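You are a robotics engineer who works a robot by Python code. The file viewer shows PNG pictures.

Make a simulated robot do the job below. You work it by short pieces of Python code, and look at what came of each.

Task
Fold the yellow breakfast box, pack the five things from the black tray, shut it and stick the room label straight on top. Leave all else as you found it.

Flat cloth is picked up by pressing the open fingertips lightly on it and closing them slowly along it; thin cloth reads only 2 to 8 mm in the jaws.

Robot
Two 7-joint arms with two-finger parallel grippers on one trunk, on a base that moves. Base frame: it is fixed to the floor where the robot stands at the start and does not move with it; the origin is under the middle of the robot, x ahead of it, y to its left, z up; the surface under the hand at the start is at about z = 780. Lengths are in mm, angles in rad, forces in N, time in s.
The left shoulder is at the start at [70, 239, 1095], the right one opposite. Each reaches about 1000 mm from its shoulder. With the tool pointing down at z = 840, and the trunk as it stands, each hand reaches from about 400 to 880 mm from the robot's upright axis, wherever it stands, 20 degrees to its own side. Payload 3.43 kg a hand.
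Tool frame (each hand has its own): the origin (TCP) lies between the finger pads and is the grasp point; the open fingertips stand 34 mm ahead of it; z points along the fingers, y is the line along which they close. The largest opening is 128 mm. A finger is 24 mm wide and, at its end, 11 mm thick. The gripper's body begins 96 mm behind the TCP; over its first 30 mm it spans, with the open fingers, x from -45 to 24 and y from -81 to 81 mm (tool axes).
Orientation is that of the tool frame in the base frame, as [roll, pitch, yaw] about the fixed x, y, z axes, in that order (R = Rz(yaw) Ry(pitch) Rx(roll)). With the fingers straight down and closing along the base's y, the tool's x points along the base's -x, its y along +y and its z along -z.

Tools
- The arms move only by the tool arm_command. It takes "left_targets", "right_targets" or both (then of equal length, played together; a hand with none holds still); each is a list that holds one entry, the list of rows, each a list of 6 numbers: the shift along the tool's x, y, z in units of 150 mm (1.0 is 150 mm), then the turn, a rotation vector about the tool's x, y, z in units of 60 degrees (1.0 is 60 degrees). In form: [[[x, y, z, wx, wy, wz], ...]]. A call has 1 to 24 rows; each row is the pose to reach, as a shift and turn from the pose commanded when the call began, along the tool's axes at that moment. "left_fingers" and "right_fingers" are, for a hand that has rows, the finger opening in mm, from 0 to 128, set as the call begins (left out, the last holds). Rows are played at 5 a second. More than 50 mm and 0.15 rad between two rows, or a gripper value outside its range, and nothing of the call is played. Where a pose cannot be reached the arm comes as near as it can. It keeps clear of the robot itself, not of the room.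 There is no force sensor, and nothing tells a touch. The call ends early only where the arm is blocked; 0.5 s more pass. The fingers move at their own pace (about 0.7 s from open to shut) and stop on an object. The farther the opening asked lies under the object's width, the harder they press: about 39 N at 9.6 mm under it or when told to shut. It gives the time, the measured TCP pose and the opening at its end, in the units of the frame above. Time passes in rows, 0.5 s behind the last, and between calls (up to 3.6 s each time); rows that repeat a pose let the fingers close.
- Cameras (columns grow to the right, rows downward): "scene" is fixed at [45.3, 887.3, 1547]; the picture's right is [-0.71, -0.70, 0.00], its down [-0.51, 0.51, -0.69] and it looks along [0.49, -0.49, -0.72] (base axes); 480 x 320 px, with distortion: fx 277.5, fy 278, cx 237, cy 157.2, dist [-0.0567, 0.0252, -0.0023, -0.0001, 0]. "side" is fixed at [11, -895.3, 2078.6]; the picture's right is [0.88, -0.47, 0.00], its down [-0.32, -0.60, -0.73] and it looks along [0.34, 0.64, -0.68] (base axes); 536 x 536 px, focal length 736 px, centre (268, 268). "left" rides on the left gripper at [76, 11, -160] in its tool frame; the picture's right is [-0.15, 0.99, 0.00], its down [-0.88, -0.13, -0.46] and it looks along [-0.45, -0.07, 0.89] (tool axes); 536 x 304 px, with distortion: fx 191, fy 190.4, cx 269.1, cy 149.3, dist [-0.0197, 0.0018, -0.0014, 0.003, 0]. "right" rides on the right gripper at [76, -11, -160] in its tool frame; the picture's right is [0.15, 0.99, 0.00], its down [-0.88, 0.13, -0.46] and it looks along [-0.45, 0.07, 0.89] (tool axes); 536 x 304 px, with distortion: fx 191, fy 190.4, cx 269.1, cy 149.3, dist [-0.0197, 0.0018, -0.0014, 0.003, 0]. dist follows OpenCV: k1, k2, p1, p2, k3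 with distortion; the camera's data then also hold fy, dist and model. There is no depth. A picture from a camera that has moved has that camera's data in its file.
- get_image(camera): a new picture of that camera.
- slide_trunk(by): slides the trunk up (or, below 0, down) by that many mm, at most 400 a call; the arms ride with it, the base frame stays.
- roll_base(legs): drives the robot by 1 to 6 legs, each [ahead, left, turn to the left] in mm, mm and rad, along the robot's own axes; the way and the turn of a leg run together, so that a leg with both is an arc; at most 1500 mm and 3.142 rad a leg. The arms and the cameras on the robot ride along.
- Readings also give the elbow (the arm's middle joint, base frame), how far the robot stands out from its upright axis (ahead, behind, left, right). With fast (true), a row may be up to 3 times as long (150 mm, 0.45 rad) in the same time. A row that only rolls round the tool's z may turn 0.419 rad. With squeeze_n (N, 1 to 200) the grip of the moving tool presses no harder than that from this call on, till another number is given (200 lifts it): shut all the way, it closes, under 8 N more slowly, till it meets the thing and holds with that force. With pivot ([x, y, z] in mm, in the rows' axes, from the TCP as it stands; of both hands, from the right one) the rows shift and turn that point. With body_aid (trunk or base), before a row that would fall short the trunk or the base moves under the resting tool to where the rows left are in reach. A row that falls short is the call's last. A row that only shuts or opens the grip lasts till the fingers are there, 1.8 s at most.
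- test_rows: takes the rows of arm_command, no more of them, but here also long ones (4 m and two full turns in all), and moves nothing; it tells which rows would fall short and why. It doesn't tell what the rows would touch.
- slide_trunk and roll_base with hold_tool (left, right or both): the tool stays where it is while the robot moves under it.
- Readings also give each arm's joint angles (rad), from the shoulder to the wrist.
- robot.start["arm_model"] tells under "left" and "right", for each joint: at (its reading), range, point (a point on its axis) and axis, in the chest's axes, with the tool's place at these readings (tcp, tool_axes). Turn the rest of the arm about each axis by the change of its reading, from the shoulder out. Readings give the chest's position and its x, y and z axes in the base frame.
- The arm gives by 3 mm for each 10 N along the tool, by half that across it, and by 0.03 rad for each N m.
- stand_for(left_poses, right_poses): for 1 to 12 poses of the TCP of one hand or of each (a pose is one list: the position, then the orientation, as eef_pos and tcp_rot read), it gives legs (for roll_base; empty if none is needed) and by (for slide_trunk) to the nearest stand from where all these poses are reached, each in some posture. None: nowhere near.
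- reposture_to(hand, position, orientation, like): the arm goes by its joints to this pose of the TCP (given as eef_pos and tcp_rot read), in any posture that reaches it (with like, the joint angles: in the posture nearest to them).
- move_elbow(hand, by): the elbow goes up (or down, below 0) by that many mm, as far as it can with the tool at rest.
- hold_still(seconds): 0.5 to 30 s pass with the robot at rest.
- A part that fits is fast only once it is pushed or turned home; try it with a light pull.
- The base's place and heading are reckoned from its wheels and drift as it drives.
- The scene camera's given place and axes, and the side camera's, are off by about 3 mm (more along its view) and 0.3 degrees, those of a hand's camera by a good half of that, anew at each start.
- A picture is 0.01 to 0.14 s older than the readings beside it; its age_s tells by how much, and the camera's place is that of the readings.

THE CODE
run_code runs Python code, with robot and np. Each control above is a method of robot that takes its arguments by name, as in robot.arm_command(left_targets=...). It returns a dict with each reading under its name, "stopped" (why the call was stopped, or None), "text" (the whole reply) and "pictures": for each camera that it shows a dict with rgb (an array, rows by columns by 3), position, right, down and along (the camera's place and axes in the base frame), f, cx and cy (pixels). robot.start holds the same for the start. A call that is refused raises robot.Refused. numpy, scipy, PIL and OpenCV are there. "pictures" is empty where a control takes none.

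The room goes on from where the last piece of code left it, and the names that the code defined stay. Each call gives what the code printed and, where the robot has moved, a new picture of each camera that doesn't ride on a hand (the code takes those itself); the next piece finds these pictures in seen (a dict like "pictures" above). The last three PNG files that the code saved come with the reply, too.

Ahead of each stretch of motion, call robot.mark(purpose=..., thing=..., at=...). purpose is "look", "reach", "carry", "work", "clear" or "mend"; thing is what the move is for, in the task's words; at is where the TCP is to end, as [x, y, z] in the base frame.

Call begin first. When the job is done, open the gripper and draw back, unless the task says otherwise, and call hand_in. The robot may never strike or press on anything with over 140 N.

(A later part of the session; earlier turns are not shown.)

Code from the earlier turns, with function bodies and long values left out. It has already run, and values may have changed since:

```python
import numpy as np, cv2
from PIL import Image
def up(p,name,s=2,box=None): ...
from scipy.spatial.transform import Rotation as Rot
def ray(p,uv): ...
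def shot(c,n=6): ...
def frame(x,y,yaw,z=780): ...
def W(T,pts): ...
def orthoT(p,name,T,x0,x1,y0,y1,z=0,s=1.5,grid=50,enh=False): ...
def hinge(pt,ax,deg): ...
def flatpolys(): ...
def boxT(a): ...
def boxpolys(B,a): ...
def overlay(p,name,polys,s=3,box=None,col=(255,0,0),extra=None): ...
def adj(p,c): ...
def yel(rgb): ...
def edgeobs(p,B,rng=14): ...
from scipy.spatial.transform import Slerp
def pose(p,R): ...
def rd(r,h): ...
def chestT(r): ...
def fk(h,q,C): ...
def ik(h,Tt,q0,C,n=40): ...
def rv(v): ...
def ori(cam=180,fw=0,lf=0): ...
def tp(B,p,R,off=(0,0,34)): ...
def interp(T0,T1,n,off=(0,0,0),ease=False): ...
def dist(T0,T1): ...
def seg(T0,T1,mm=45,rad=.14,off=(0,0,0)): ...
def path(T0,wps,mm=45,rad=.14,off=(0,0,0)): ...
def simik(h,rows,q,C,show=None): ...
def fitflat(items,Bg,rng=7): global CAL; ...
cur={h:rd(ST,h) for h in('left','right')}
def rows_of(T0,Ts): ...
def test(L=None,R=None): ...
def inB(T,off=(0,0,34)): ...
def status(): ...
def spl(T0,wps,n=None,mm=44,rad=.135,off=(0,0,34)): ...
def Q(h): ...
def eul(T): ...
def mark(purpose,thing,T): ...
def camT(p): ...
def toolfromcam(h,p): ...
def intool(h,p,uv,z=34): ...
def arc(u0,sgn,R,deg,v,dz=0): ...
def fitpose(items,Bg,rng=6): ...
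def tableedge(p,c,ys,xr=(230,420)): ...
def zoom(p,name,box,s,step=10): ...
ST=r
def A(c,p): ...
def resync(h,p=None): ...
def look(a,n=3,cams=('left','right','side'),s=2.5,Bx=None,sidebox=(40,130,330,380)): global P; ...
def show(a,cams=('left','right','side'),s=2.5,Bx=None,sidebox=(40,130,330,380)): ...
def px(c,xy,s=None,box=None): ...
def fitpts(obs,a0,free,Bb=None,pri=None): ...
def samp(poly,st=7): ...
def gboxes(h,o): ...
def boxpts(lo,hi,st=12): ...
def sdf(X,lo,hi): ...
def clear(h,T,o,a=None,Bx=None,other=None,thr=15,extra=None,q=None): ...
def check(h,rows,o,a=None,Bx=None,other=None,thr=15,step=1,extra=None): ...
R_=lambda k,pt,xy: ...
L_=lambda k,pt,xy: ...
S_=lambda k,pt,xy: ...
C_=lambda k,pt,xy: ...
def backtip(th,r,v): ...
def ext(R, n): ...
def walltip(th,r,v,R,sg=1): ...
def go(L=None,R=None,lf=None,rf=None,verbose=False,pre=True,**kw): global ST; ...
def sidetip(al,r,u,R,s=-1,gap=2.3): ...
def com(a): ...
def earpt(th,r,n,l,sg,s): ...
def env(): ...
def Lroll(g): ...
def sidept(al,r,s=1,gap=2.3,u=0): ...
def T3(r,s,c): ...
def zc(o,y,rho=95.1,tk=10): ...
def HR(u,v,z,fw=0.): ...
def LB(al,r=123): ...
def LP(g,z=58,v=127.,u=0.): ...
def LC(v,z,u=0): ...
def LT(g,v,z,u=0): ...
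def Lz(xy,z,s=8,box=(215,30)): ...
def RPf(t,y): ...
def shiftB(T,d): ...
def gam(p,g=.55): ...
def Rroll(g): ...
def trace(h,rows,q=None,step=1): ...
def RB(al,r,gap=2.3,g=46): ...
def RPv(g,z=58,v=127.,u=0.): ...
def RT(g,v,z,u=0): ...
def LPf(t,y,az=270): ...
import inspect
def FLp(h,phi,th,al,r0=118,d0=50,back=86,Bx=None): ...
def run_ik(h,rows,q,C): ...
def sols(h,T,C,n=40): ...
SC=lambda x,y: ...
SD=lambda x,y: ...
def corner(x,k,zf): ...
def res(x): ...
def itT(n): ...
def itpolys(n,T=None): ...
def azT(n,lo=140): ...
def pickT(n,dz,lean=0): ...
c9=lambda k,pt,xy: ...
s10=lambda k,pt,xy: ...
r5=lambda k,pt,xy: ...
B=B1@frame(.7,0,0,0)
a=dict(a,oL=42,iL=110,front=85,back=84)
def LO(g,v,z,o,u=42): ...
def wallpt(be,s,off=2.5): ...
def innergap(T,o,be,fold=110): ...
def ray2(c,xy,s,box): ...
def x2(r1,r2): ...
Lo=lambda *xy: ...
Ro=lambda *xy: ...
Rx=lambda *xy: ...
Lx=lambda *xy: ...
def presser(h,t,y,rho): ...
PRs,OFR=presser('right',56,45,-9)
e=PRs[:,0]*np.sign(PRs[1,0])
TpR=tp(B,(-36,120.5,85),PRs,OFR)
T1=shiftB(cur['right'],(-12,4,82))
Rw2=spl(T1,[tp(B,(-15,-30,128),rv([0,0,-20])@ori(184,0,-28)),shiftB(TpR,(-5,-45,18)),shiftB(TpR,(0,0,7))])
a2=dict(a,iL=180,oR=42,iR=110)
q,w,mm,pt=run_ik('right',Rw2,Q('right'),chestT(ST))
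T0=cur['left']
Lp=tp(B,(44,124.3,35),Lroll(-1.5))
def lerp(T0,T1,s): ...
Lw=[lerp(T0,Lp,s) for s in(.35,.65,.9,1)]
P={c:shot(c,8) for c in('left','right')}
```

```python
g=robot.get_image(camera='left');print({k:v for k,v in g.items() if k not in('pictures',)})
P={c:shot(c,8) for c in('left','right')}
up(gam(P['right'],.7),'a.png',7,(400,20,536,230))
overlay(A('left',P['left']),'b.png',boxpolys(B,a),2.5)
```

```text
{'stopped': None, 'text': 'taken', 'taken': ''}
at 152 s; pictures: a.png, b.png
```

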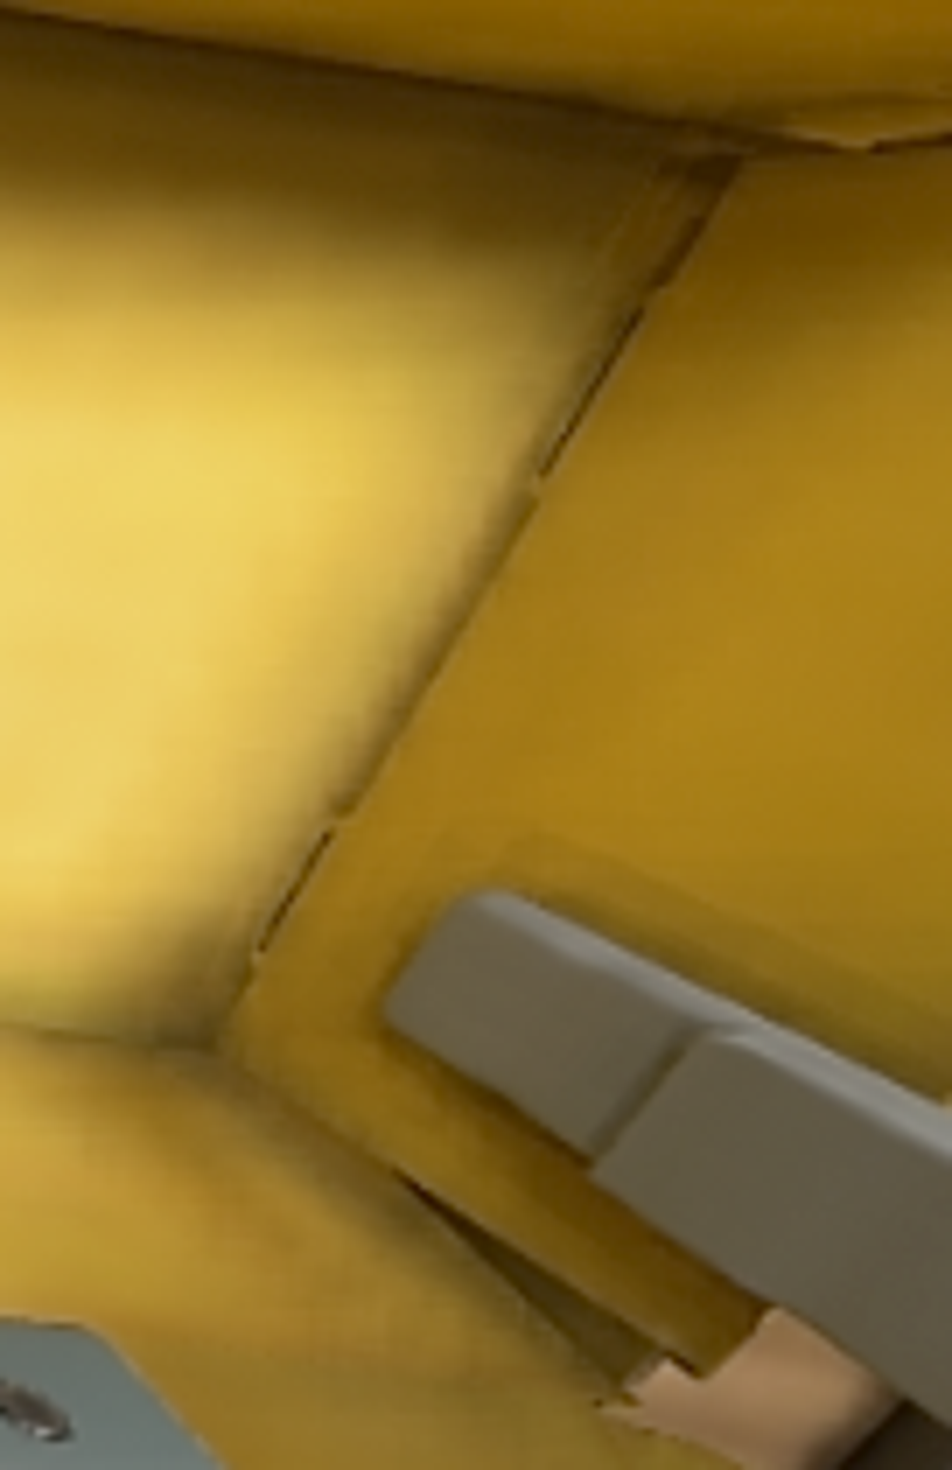

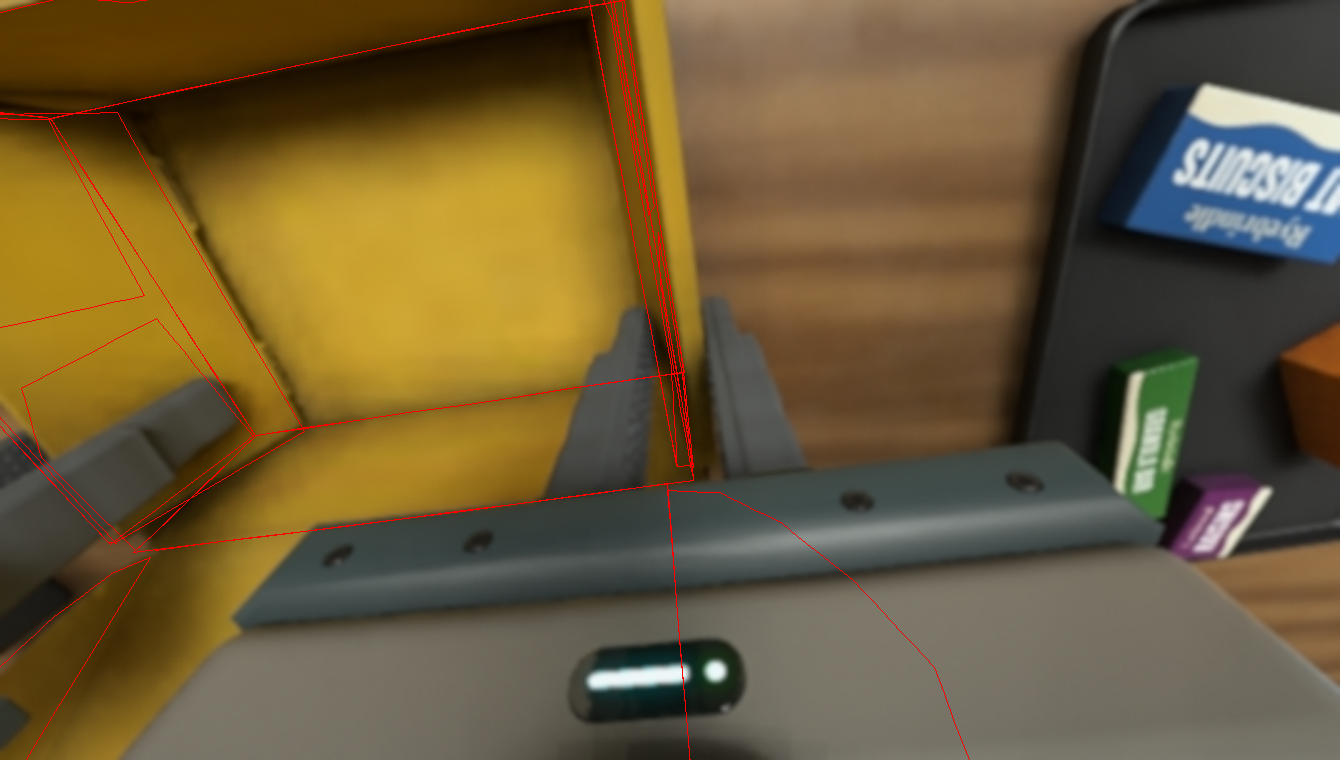

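```python
mark('mend','breakfast box left wall',Lp)
r=go([Lp],lf=0,squeeze_n=15)
P={c:shot(c,8) for c in('left','right')}
up(gam(P['right'],.7),'a.png',7,(400,20,536,230))
overlay(A('left',P['left']),'b.png',boxpolys(B,a),2.5)
overlay(A('right',P['right']),'c.png',boxpolys(B,a),2.5)
```

```text
t 153.3 left tip [ 41.8 123.4  34.3] err [-2.2 -0.9 -0.7] rot [-0.012  0.004 -0.006] op 8.6 [ 1.71  0.49 -1.8   1.61  1.68 -1.42  1.13]
t 153.3 right tip [  41.4 -114.2   39. ] err [-0.  -0.5  1.7] rot [-0.008  0.    -0.001] op 36.0 [ 1.86  0.33 -2.04  1.52 -1.3   1.27 -2.07]
at 153 s; pictures: scene, side, a.png, b.png, c.png
```

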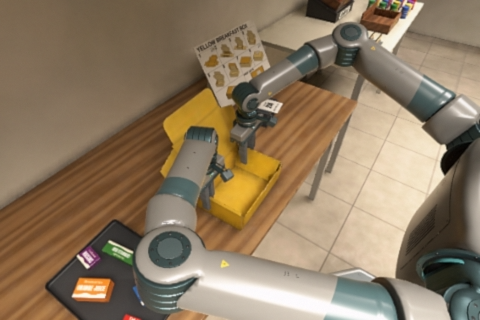

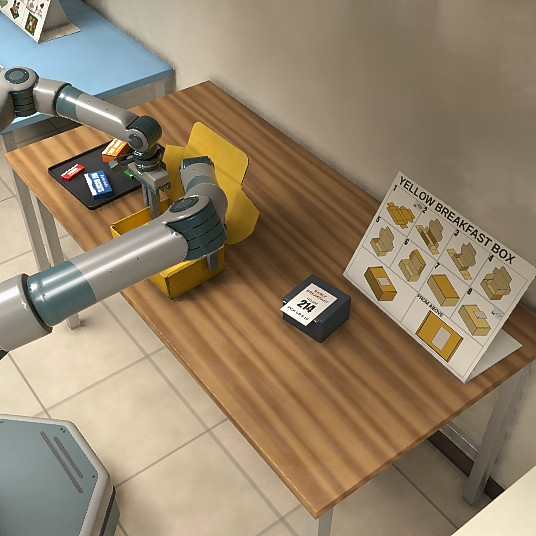

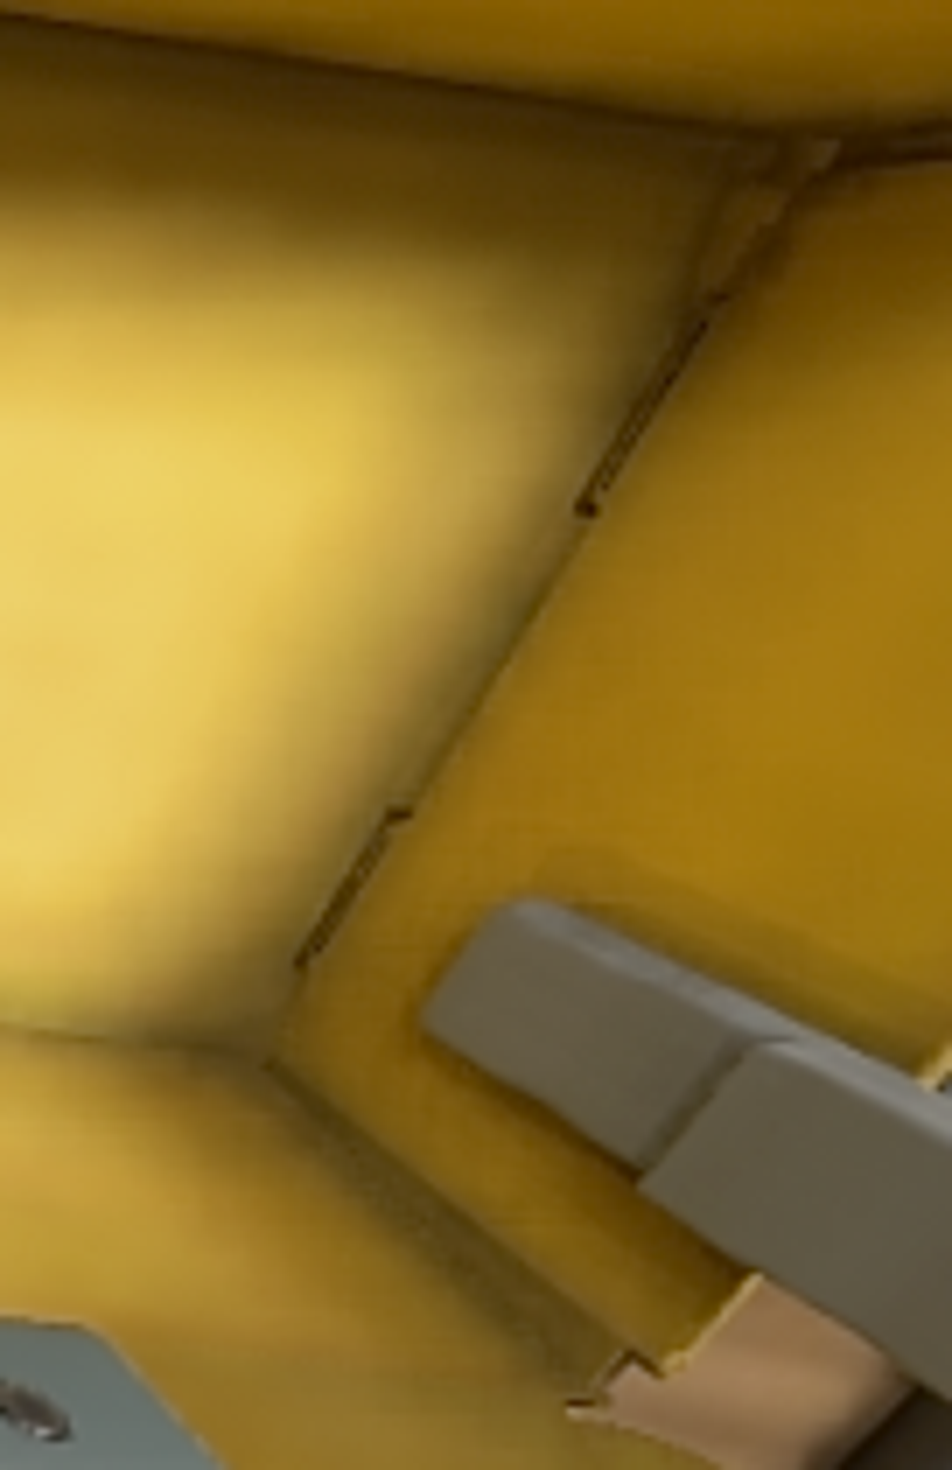

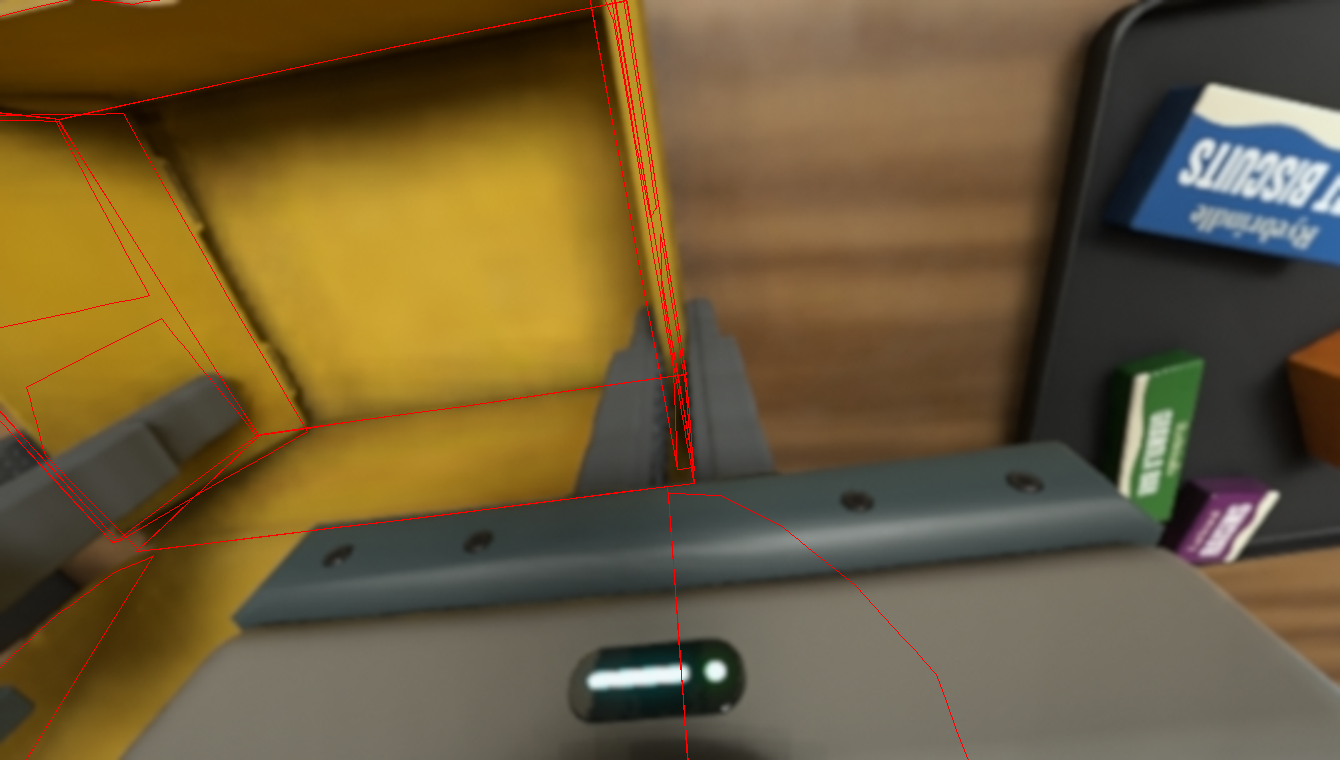

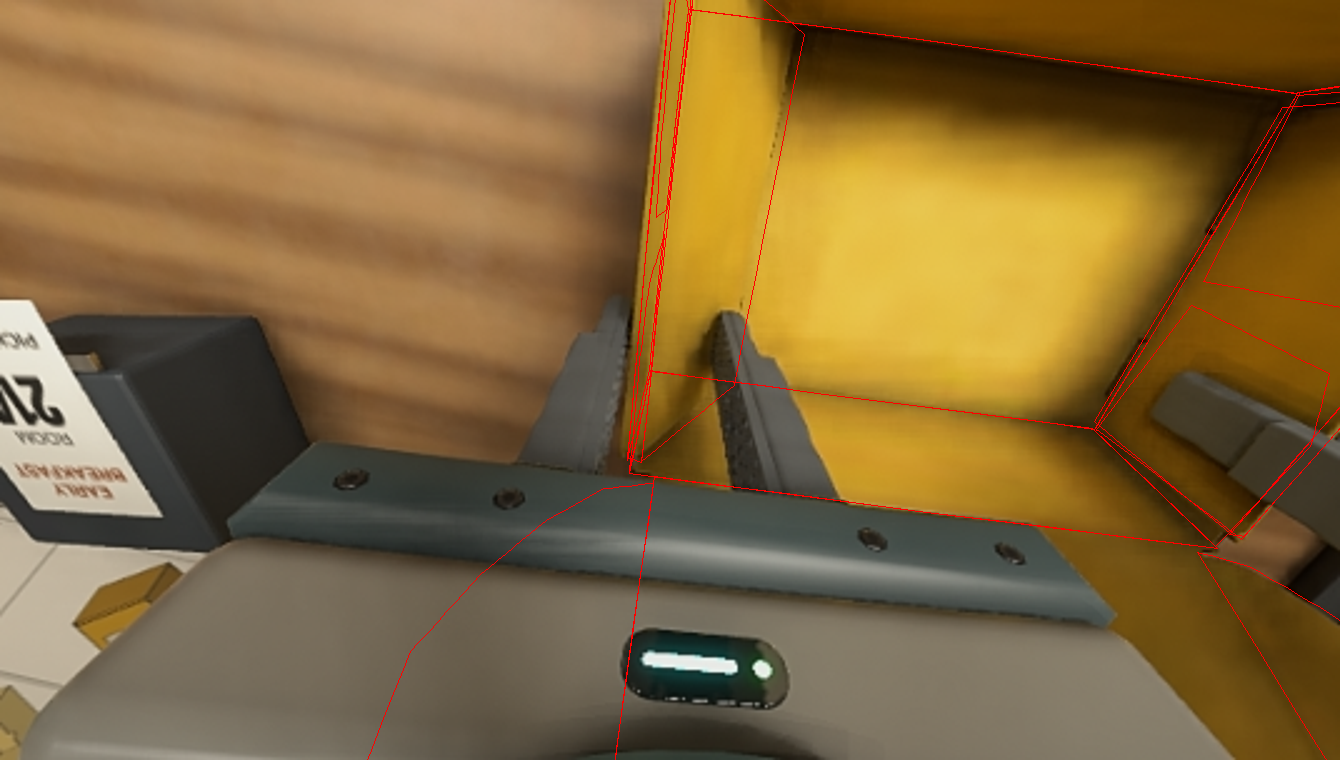

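```python
PR_unseat=P['right']
T0=cur['right'];T1=shiftB(T0,(-12,4,84))
mark('clear','breakfast box right wall',T1)
r=go(R=[shiftB(T0,(0,0,2)),shiftB(T0,(0,0,20)),shiftB(T0,(-4,2,55)),T1],rf=100)
TpR=tp(B,(-36,121.2,85),PRs,OFR)
Rw2=spl(T1,[tp(B,(-15,-30,128),rv([0,0,-20])@ori(184,0,-28)),shiftB(TpR,(-5,-45,18)),shiftB(TpR,(0,0,7))])
pq=shot('scene',3);overlay(A('scene',pq),'c.png',boxpolys(B,a2),4,(100,60,380,310))
overlay(A('left',shot('left',3)),'a.png',boxpolys(B,a2),2.5)
```

```text
t 154.7 left tip [ 42.4 123.6  33.8] err [-1.6 -0.7 -1.2] rot [-0.017  0.004 -0.009] op 8.5 [ 1.71  0.5  -1.79  1.61  1.68 -1.42  1.13]
t 154.7 right tip [  30.3 -110.3  123. ] err [ 0.8 -0.6  1.7] rot [-0.008  0.005  0.001] op 100.7 [ 1.96  0.35 -1.97  1.55 -1.22  1.39 -2.08]
at 155 s; pictures: scene, side, c.png, a.png
```

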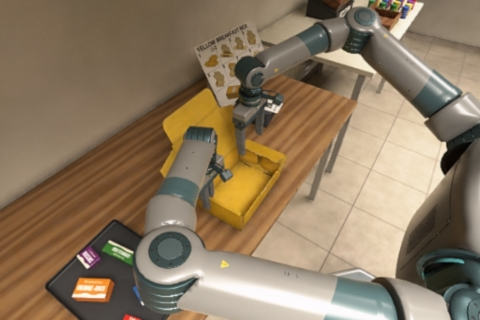

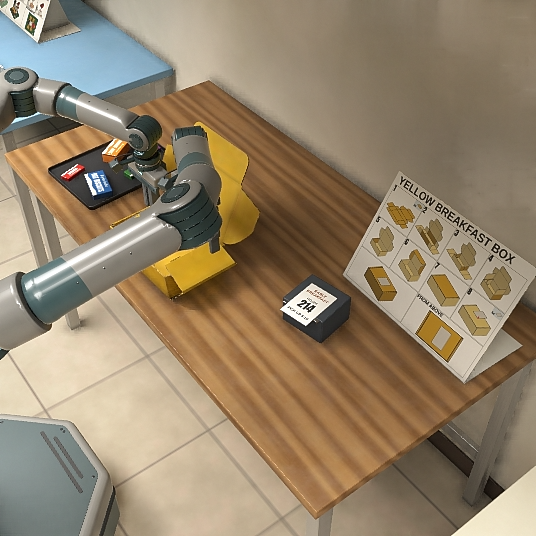

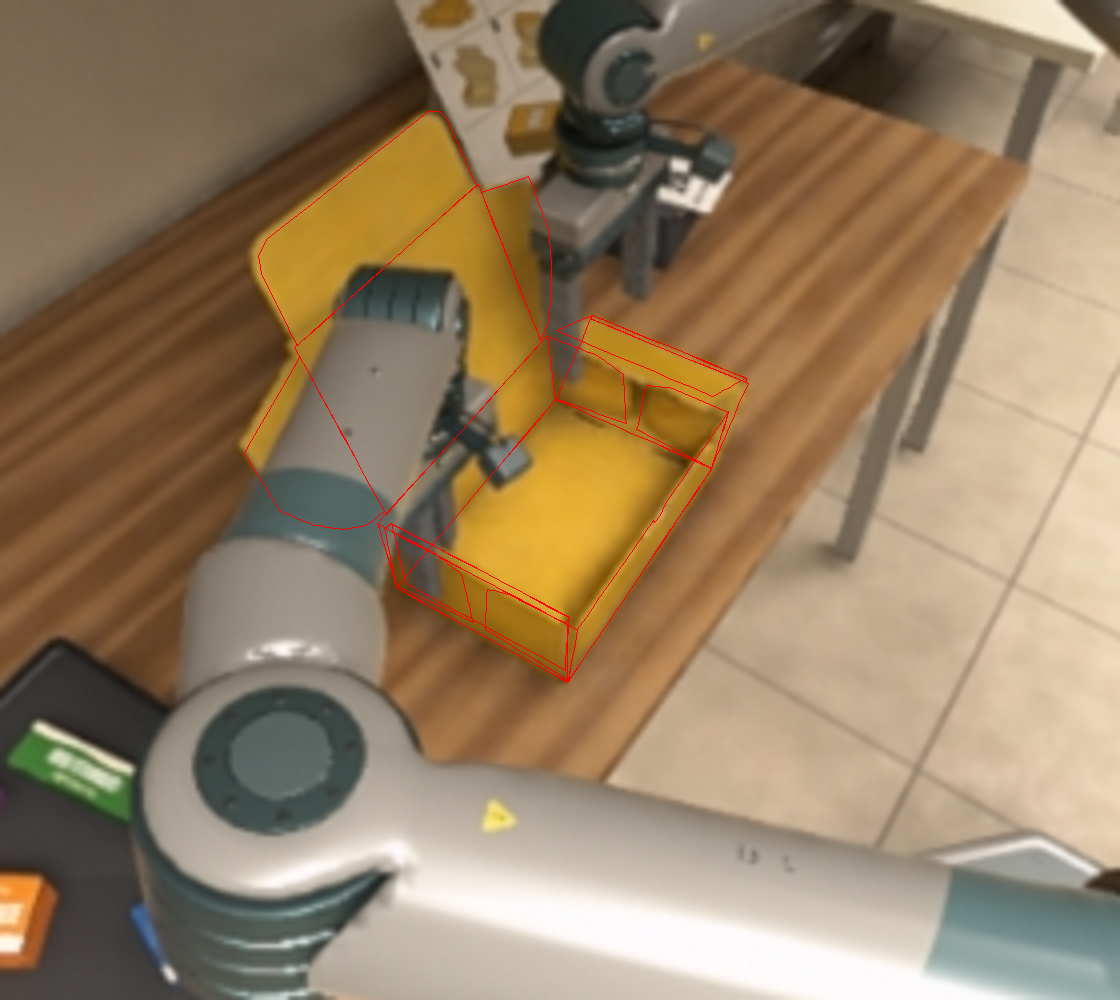

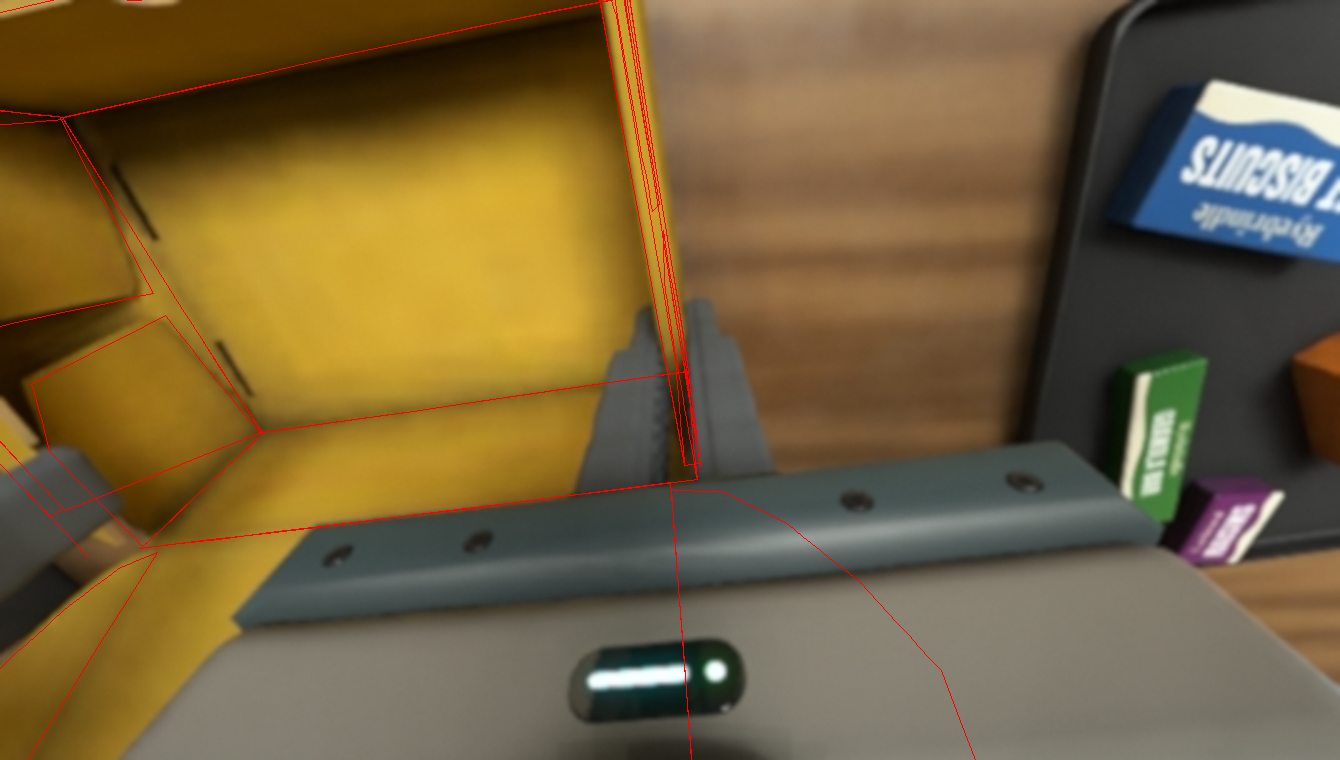

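```python
a=dict(a2)
mark('mend','breakfast box left wall',Rw2[-1])
r=go(R=Rw2,rf=0,squeeze_n=200)
P={c:shot(c,8) for c in('left','right')}
print(inB(rd(ST,'right'),OFR))
def edgepoly(h,off): T=rd(ST,h);return [W(T,[[-12,off[1],34],[12,off[1],34]])]
overlay(A('left',P['left']),'a.png',boxpolys(B,a),7,(190,0,330,130),extra=edgepoly('right',OFR))
overlay(A('right',P['right']),'b.png',boxpolys(B,a),2.5,extra=edgepoly('right',OFR))
up(gam(P['right'],.7),'c.png',8,(200,40,340,170))
```

```text
t 157.6 left tip [ 41.3 124.9  35.9] err [-2.7  0.6  0.9] rot [-0.015 -0.002 -0.006] op 8.5 [ 1.74  0.49 -1.82  1.61  1.7  -1.41  1.13]
t 157.6 right tip [-31.9 124.4 101.5] err [-1.5  0.2  0.5] rot [-0.001  0.007 -0.003] op 0.1 [ 1.56  0.36 -1.72  2.22 -2.62  1.07 -0.06]
[-37.529 121.373  92.565]
at 158 s; pictures: scene, side, a.png, b.png, c.png
```

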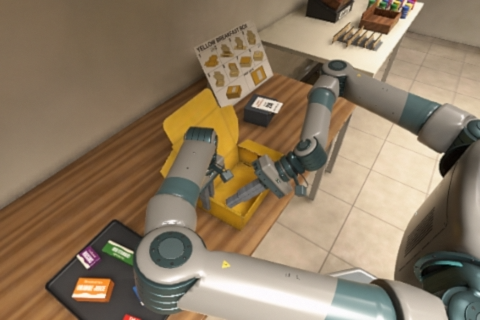

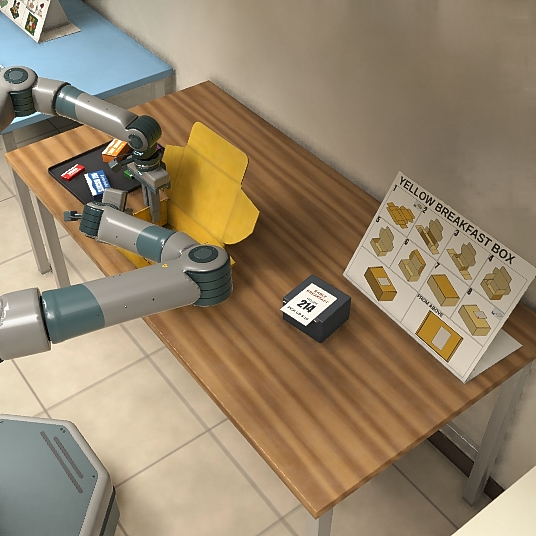

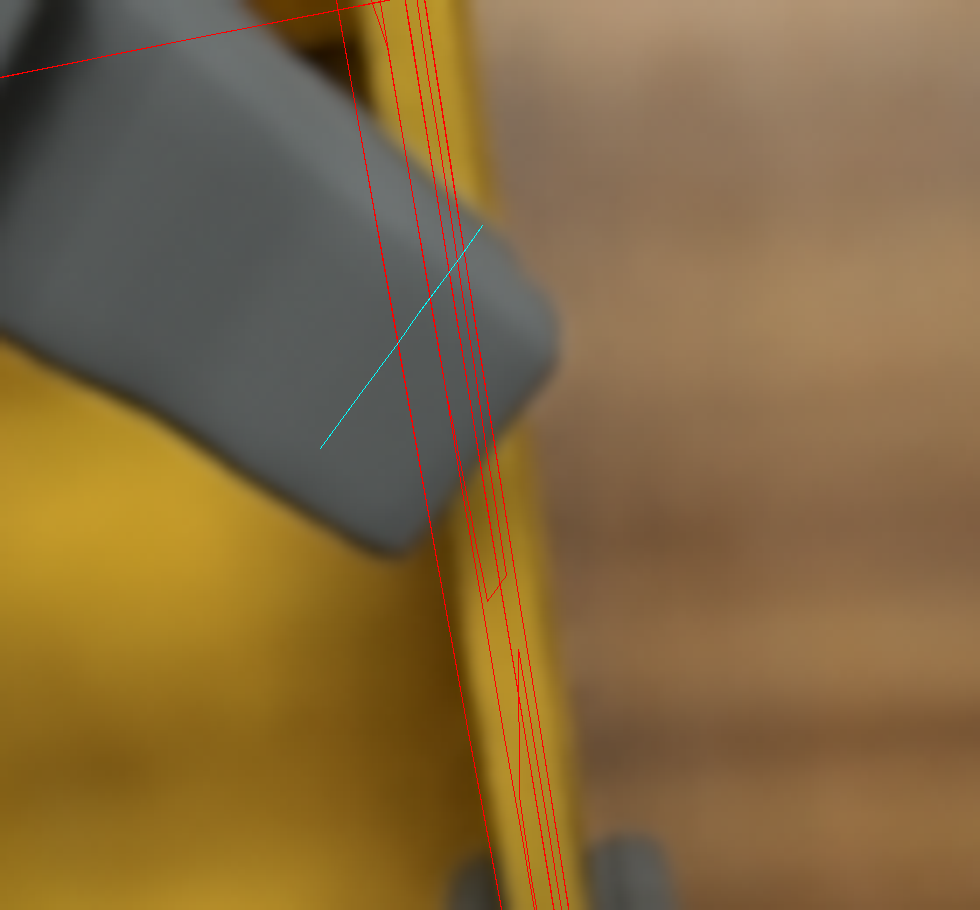

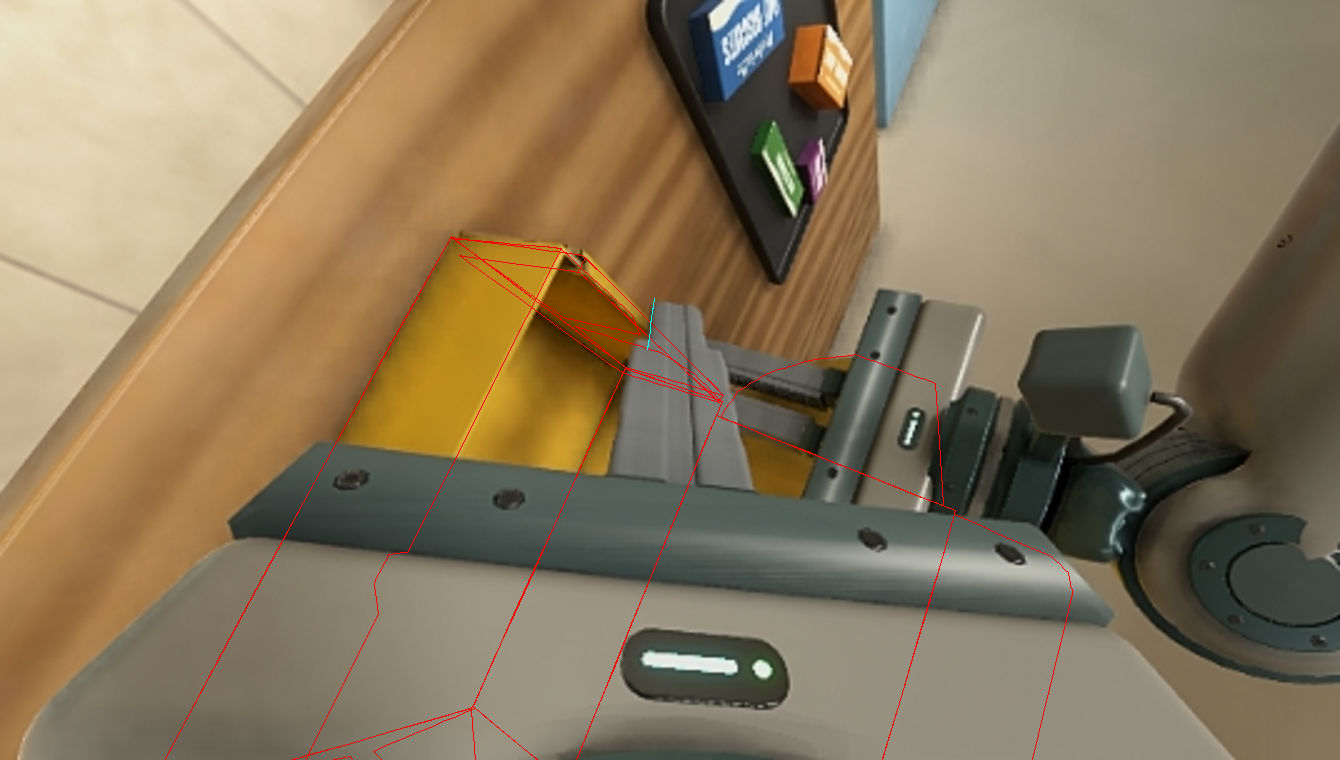

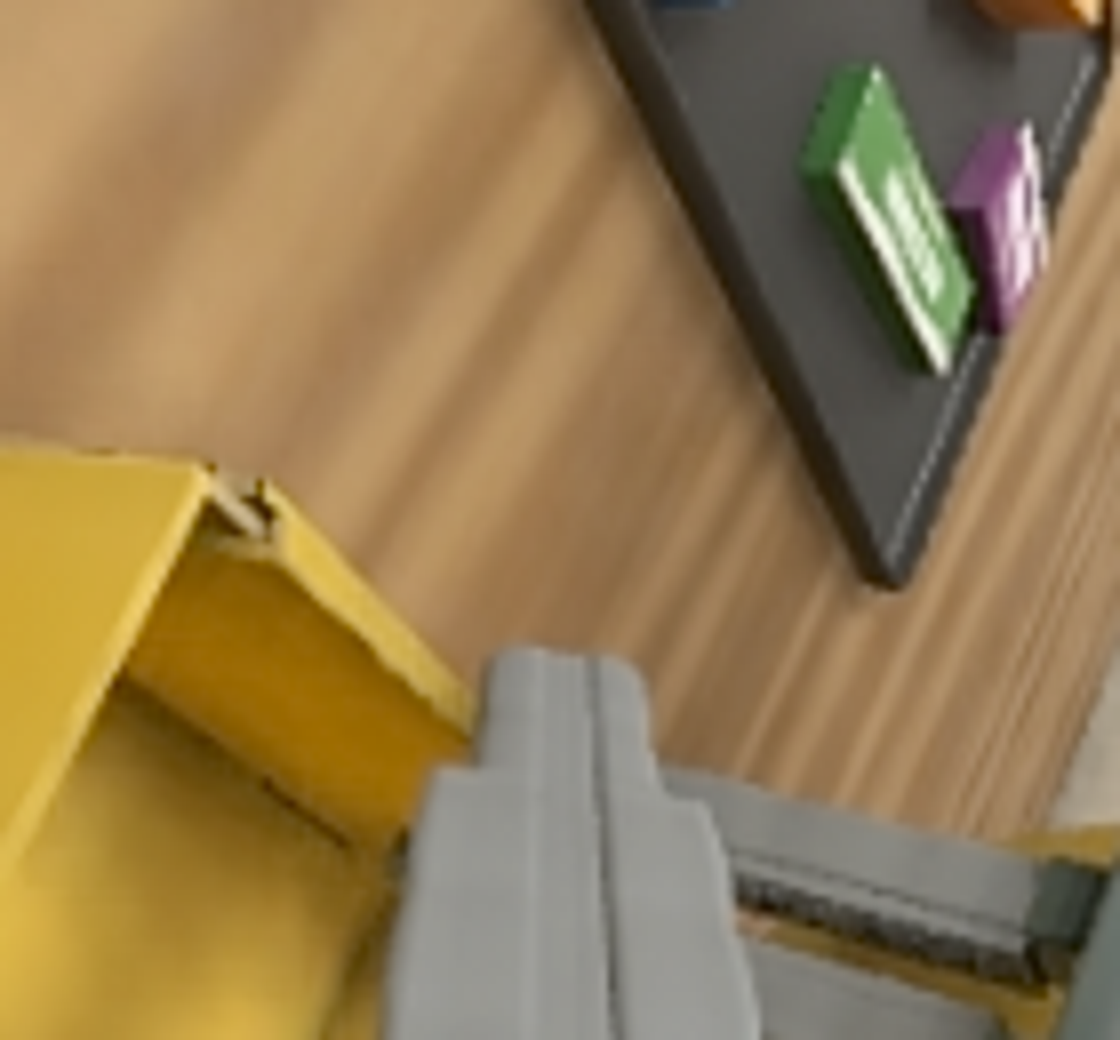

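```python
PR_h=P['right']
L0=cur['left']
Rw=[shiftB(TpR,d) for d in((1,1,0),(1.8,1,-6),(2.8,1.4,-11),(3.4,2,-14.5))]
Lw=[shiftB(L0,d) for d in((0,0,-1),(0,0,-3),(0,0,-5),(0,0,-6))]
mark('work','breakfast box left wall, tabs into slots',Rw[-1])
r=go(Lw,Rw)
print(inB(rd(ST,'right'),OFR),inB(cur['right'],OFR))
P={c:shot(c,8) for c in('left','right')}
up(P['left'],'a.png',7,(190,0,330,130))
def pair(p,q,name,box,s,g=.7):
    w,h=(box[2]-box[0])*s,(box[3]-box[1])*s;I=Image.new('RGB',(2*w,h))
    for i,x in enumerate((p,q)): I.paste(Image.fromarray(gam(x,g)['rgb']).crop(box).resize((w,h),Image.BICUBIC),(i*w,0))
    I.save(name)
pair(PR_h,P['right'],'b.png',(205,85,275,165),11)
```

```text
t 158.8 left tip [ 42.7 124.3  34.6] err [-1.3  0.   5.6] rot [-0.016 -0.001 -0.01 ] op 8.5 [ 1.73  0.49 -1.82  1.6   1.7  -1.4   1.12]
t 158.8 right tip [-30.6 125.9  90.6] err [-3.5 -0.4 11.1] rot [ 0.011 -0.009  0.   ] op 0.1 [ 1.52  0.36 -1.72  2.2  -2.67  1.05 -0.07]
[-36.054 122.945  81.497] [-32.6 123.2  70.5]
at 159 s; pictures: scene, side, a.png, b.png
```

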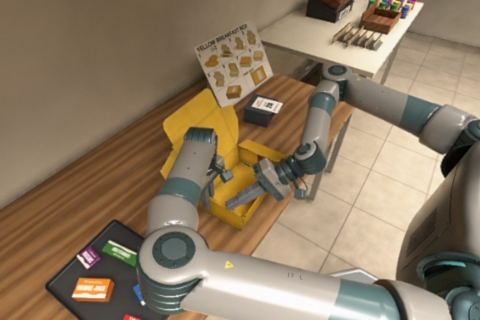

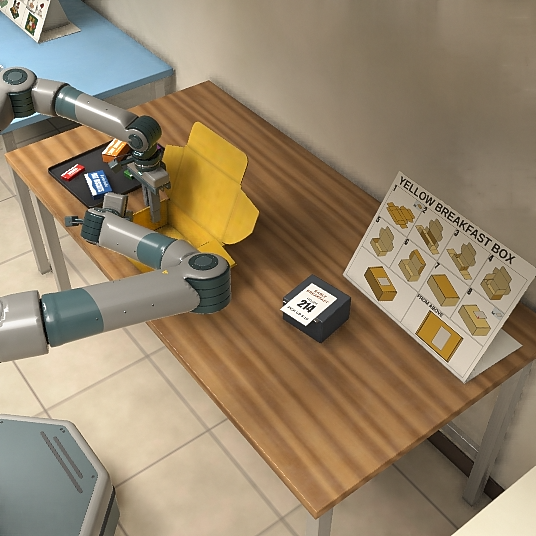

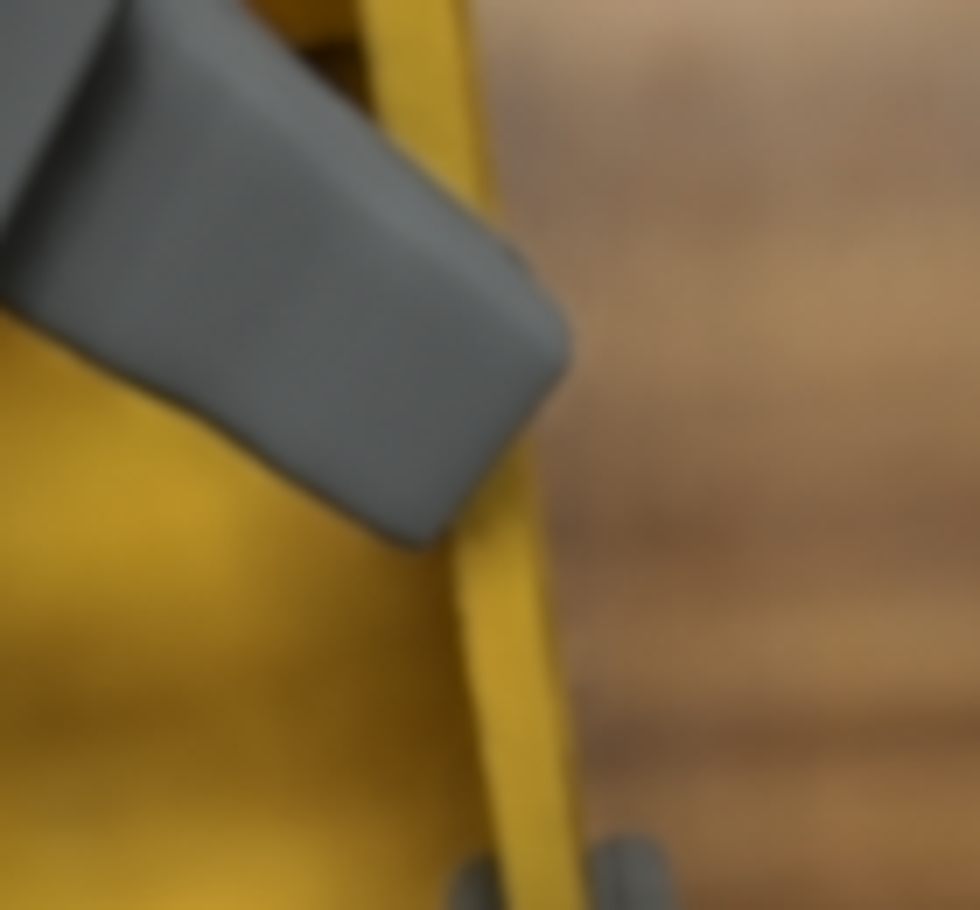

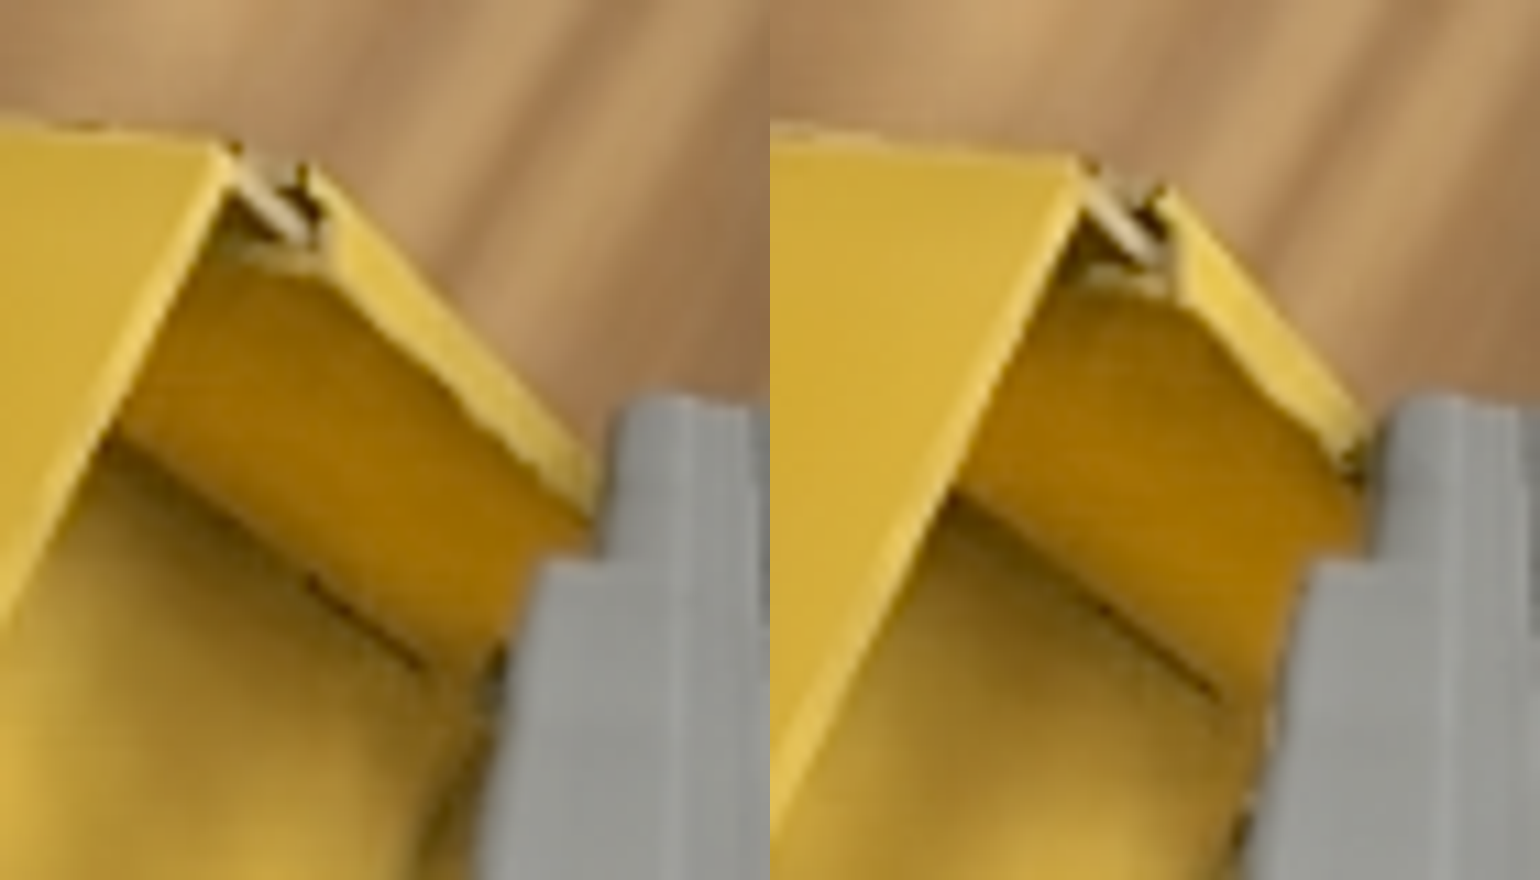

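```python
def ray2p(c,p,xy,s,box):
    p=A(c,p);Bi=np.linalg.inv(B);o_=W(Bi,p['position']);d=Bi[:3,:3]@ray(p,px(c,xy,s,box))[0];return o_[1:],d[1:]/np.linalg.norm(d[1:])
Li=lambda *xy:ray2p('left',P['left'],xy,7,(190,0))
print('cam',W(np.linalg.inv(B),A('right',P['right'])['position']).round(1),W(np.linalg.inv(B),A('left',P['left'])['position']).round(1))
for nm,p,inn,out,bot in(('hover',PR_h,[(345,290),(450,385),(560,495)],[(345,200),(450,310),(560,435)],[(310,580),(420,665),(130,440)]),('press',P['right'],[(1200-770,315),(1270-770,390),(1330-770,450)],[(1200-770,228),(1270-770,310),(1340-770,395)],[(1105-770,612),(1215-770,695),(965-770,495)])):
    Rr=lambda xy:ray2p('right',p,xy,11,(205,85))
    print(nm,'inner',[x2(Rr(q),Li(367,50)) for q in inn],'outer',[x2(Rr(q),Li(470,50)) for q in out],'bottom',[x2(Rr(q),(np.array([0,0.]),np.array([1.,0]))) for q in bot])
print([x2(Li(*q),(np.array([0,83.]),np.array([1.,0]))) for q in[(367,50),(460,600),(490,780),(470,50),(550,600),(572,780)]])
up(gam(P['right'],.6),'a.png',12,(170,80,280,170))
up(gam(P['left'],.6),'b.png',8,(200,60,340,210))
```

```text
cam [-202.5   64.7  199.4] [-33.8 134.2 228.9]
hover inner [array([122.7,  81.1]), array([122.8,  81.7]), array([122.7,  80.8])] outer [array([131.8,  75.3]), array([131.8,  74.7]), array([131.8,  72.2])] bottom [array([120.3,   0. ]), array([119.5,   0. ]), array([121.4,   0. ])]
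press inner [array([122.9,  83.7]), array([122.9,  83.2]), array([122.9,  83.4])] outer [array([131.9,  77.8]), array([131.8,  77.1]), array([131.8,  75.8])] bottom [array([120.,   0.]), array([119.6,   0. ]), array([121.6,   0. ])]
[array([122.9,  83. ]), array([122.3,  83. ]), array([122.,  83.]), array([131.9,  83. ]), array([131.6,  83. ]), array([131.,  83.])]
at 159 s; pictures: a.png, b.png
```

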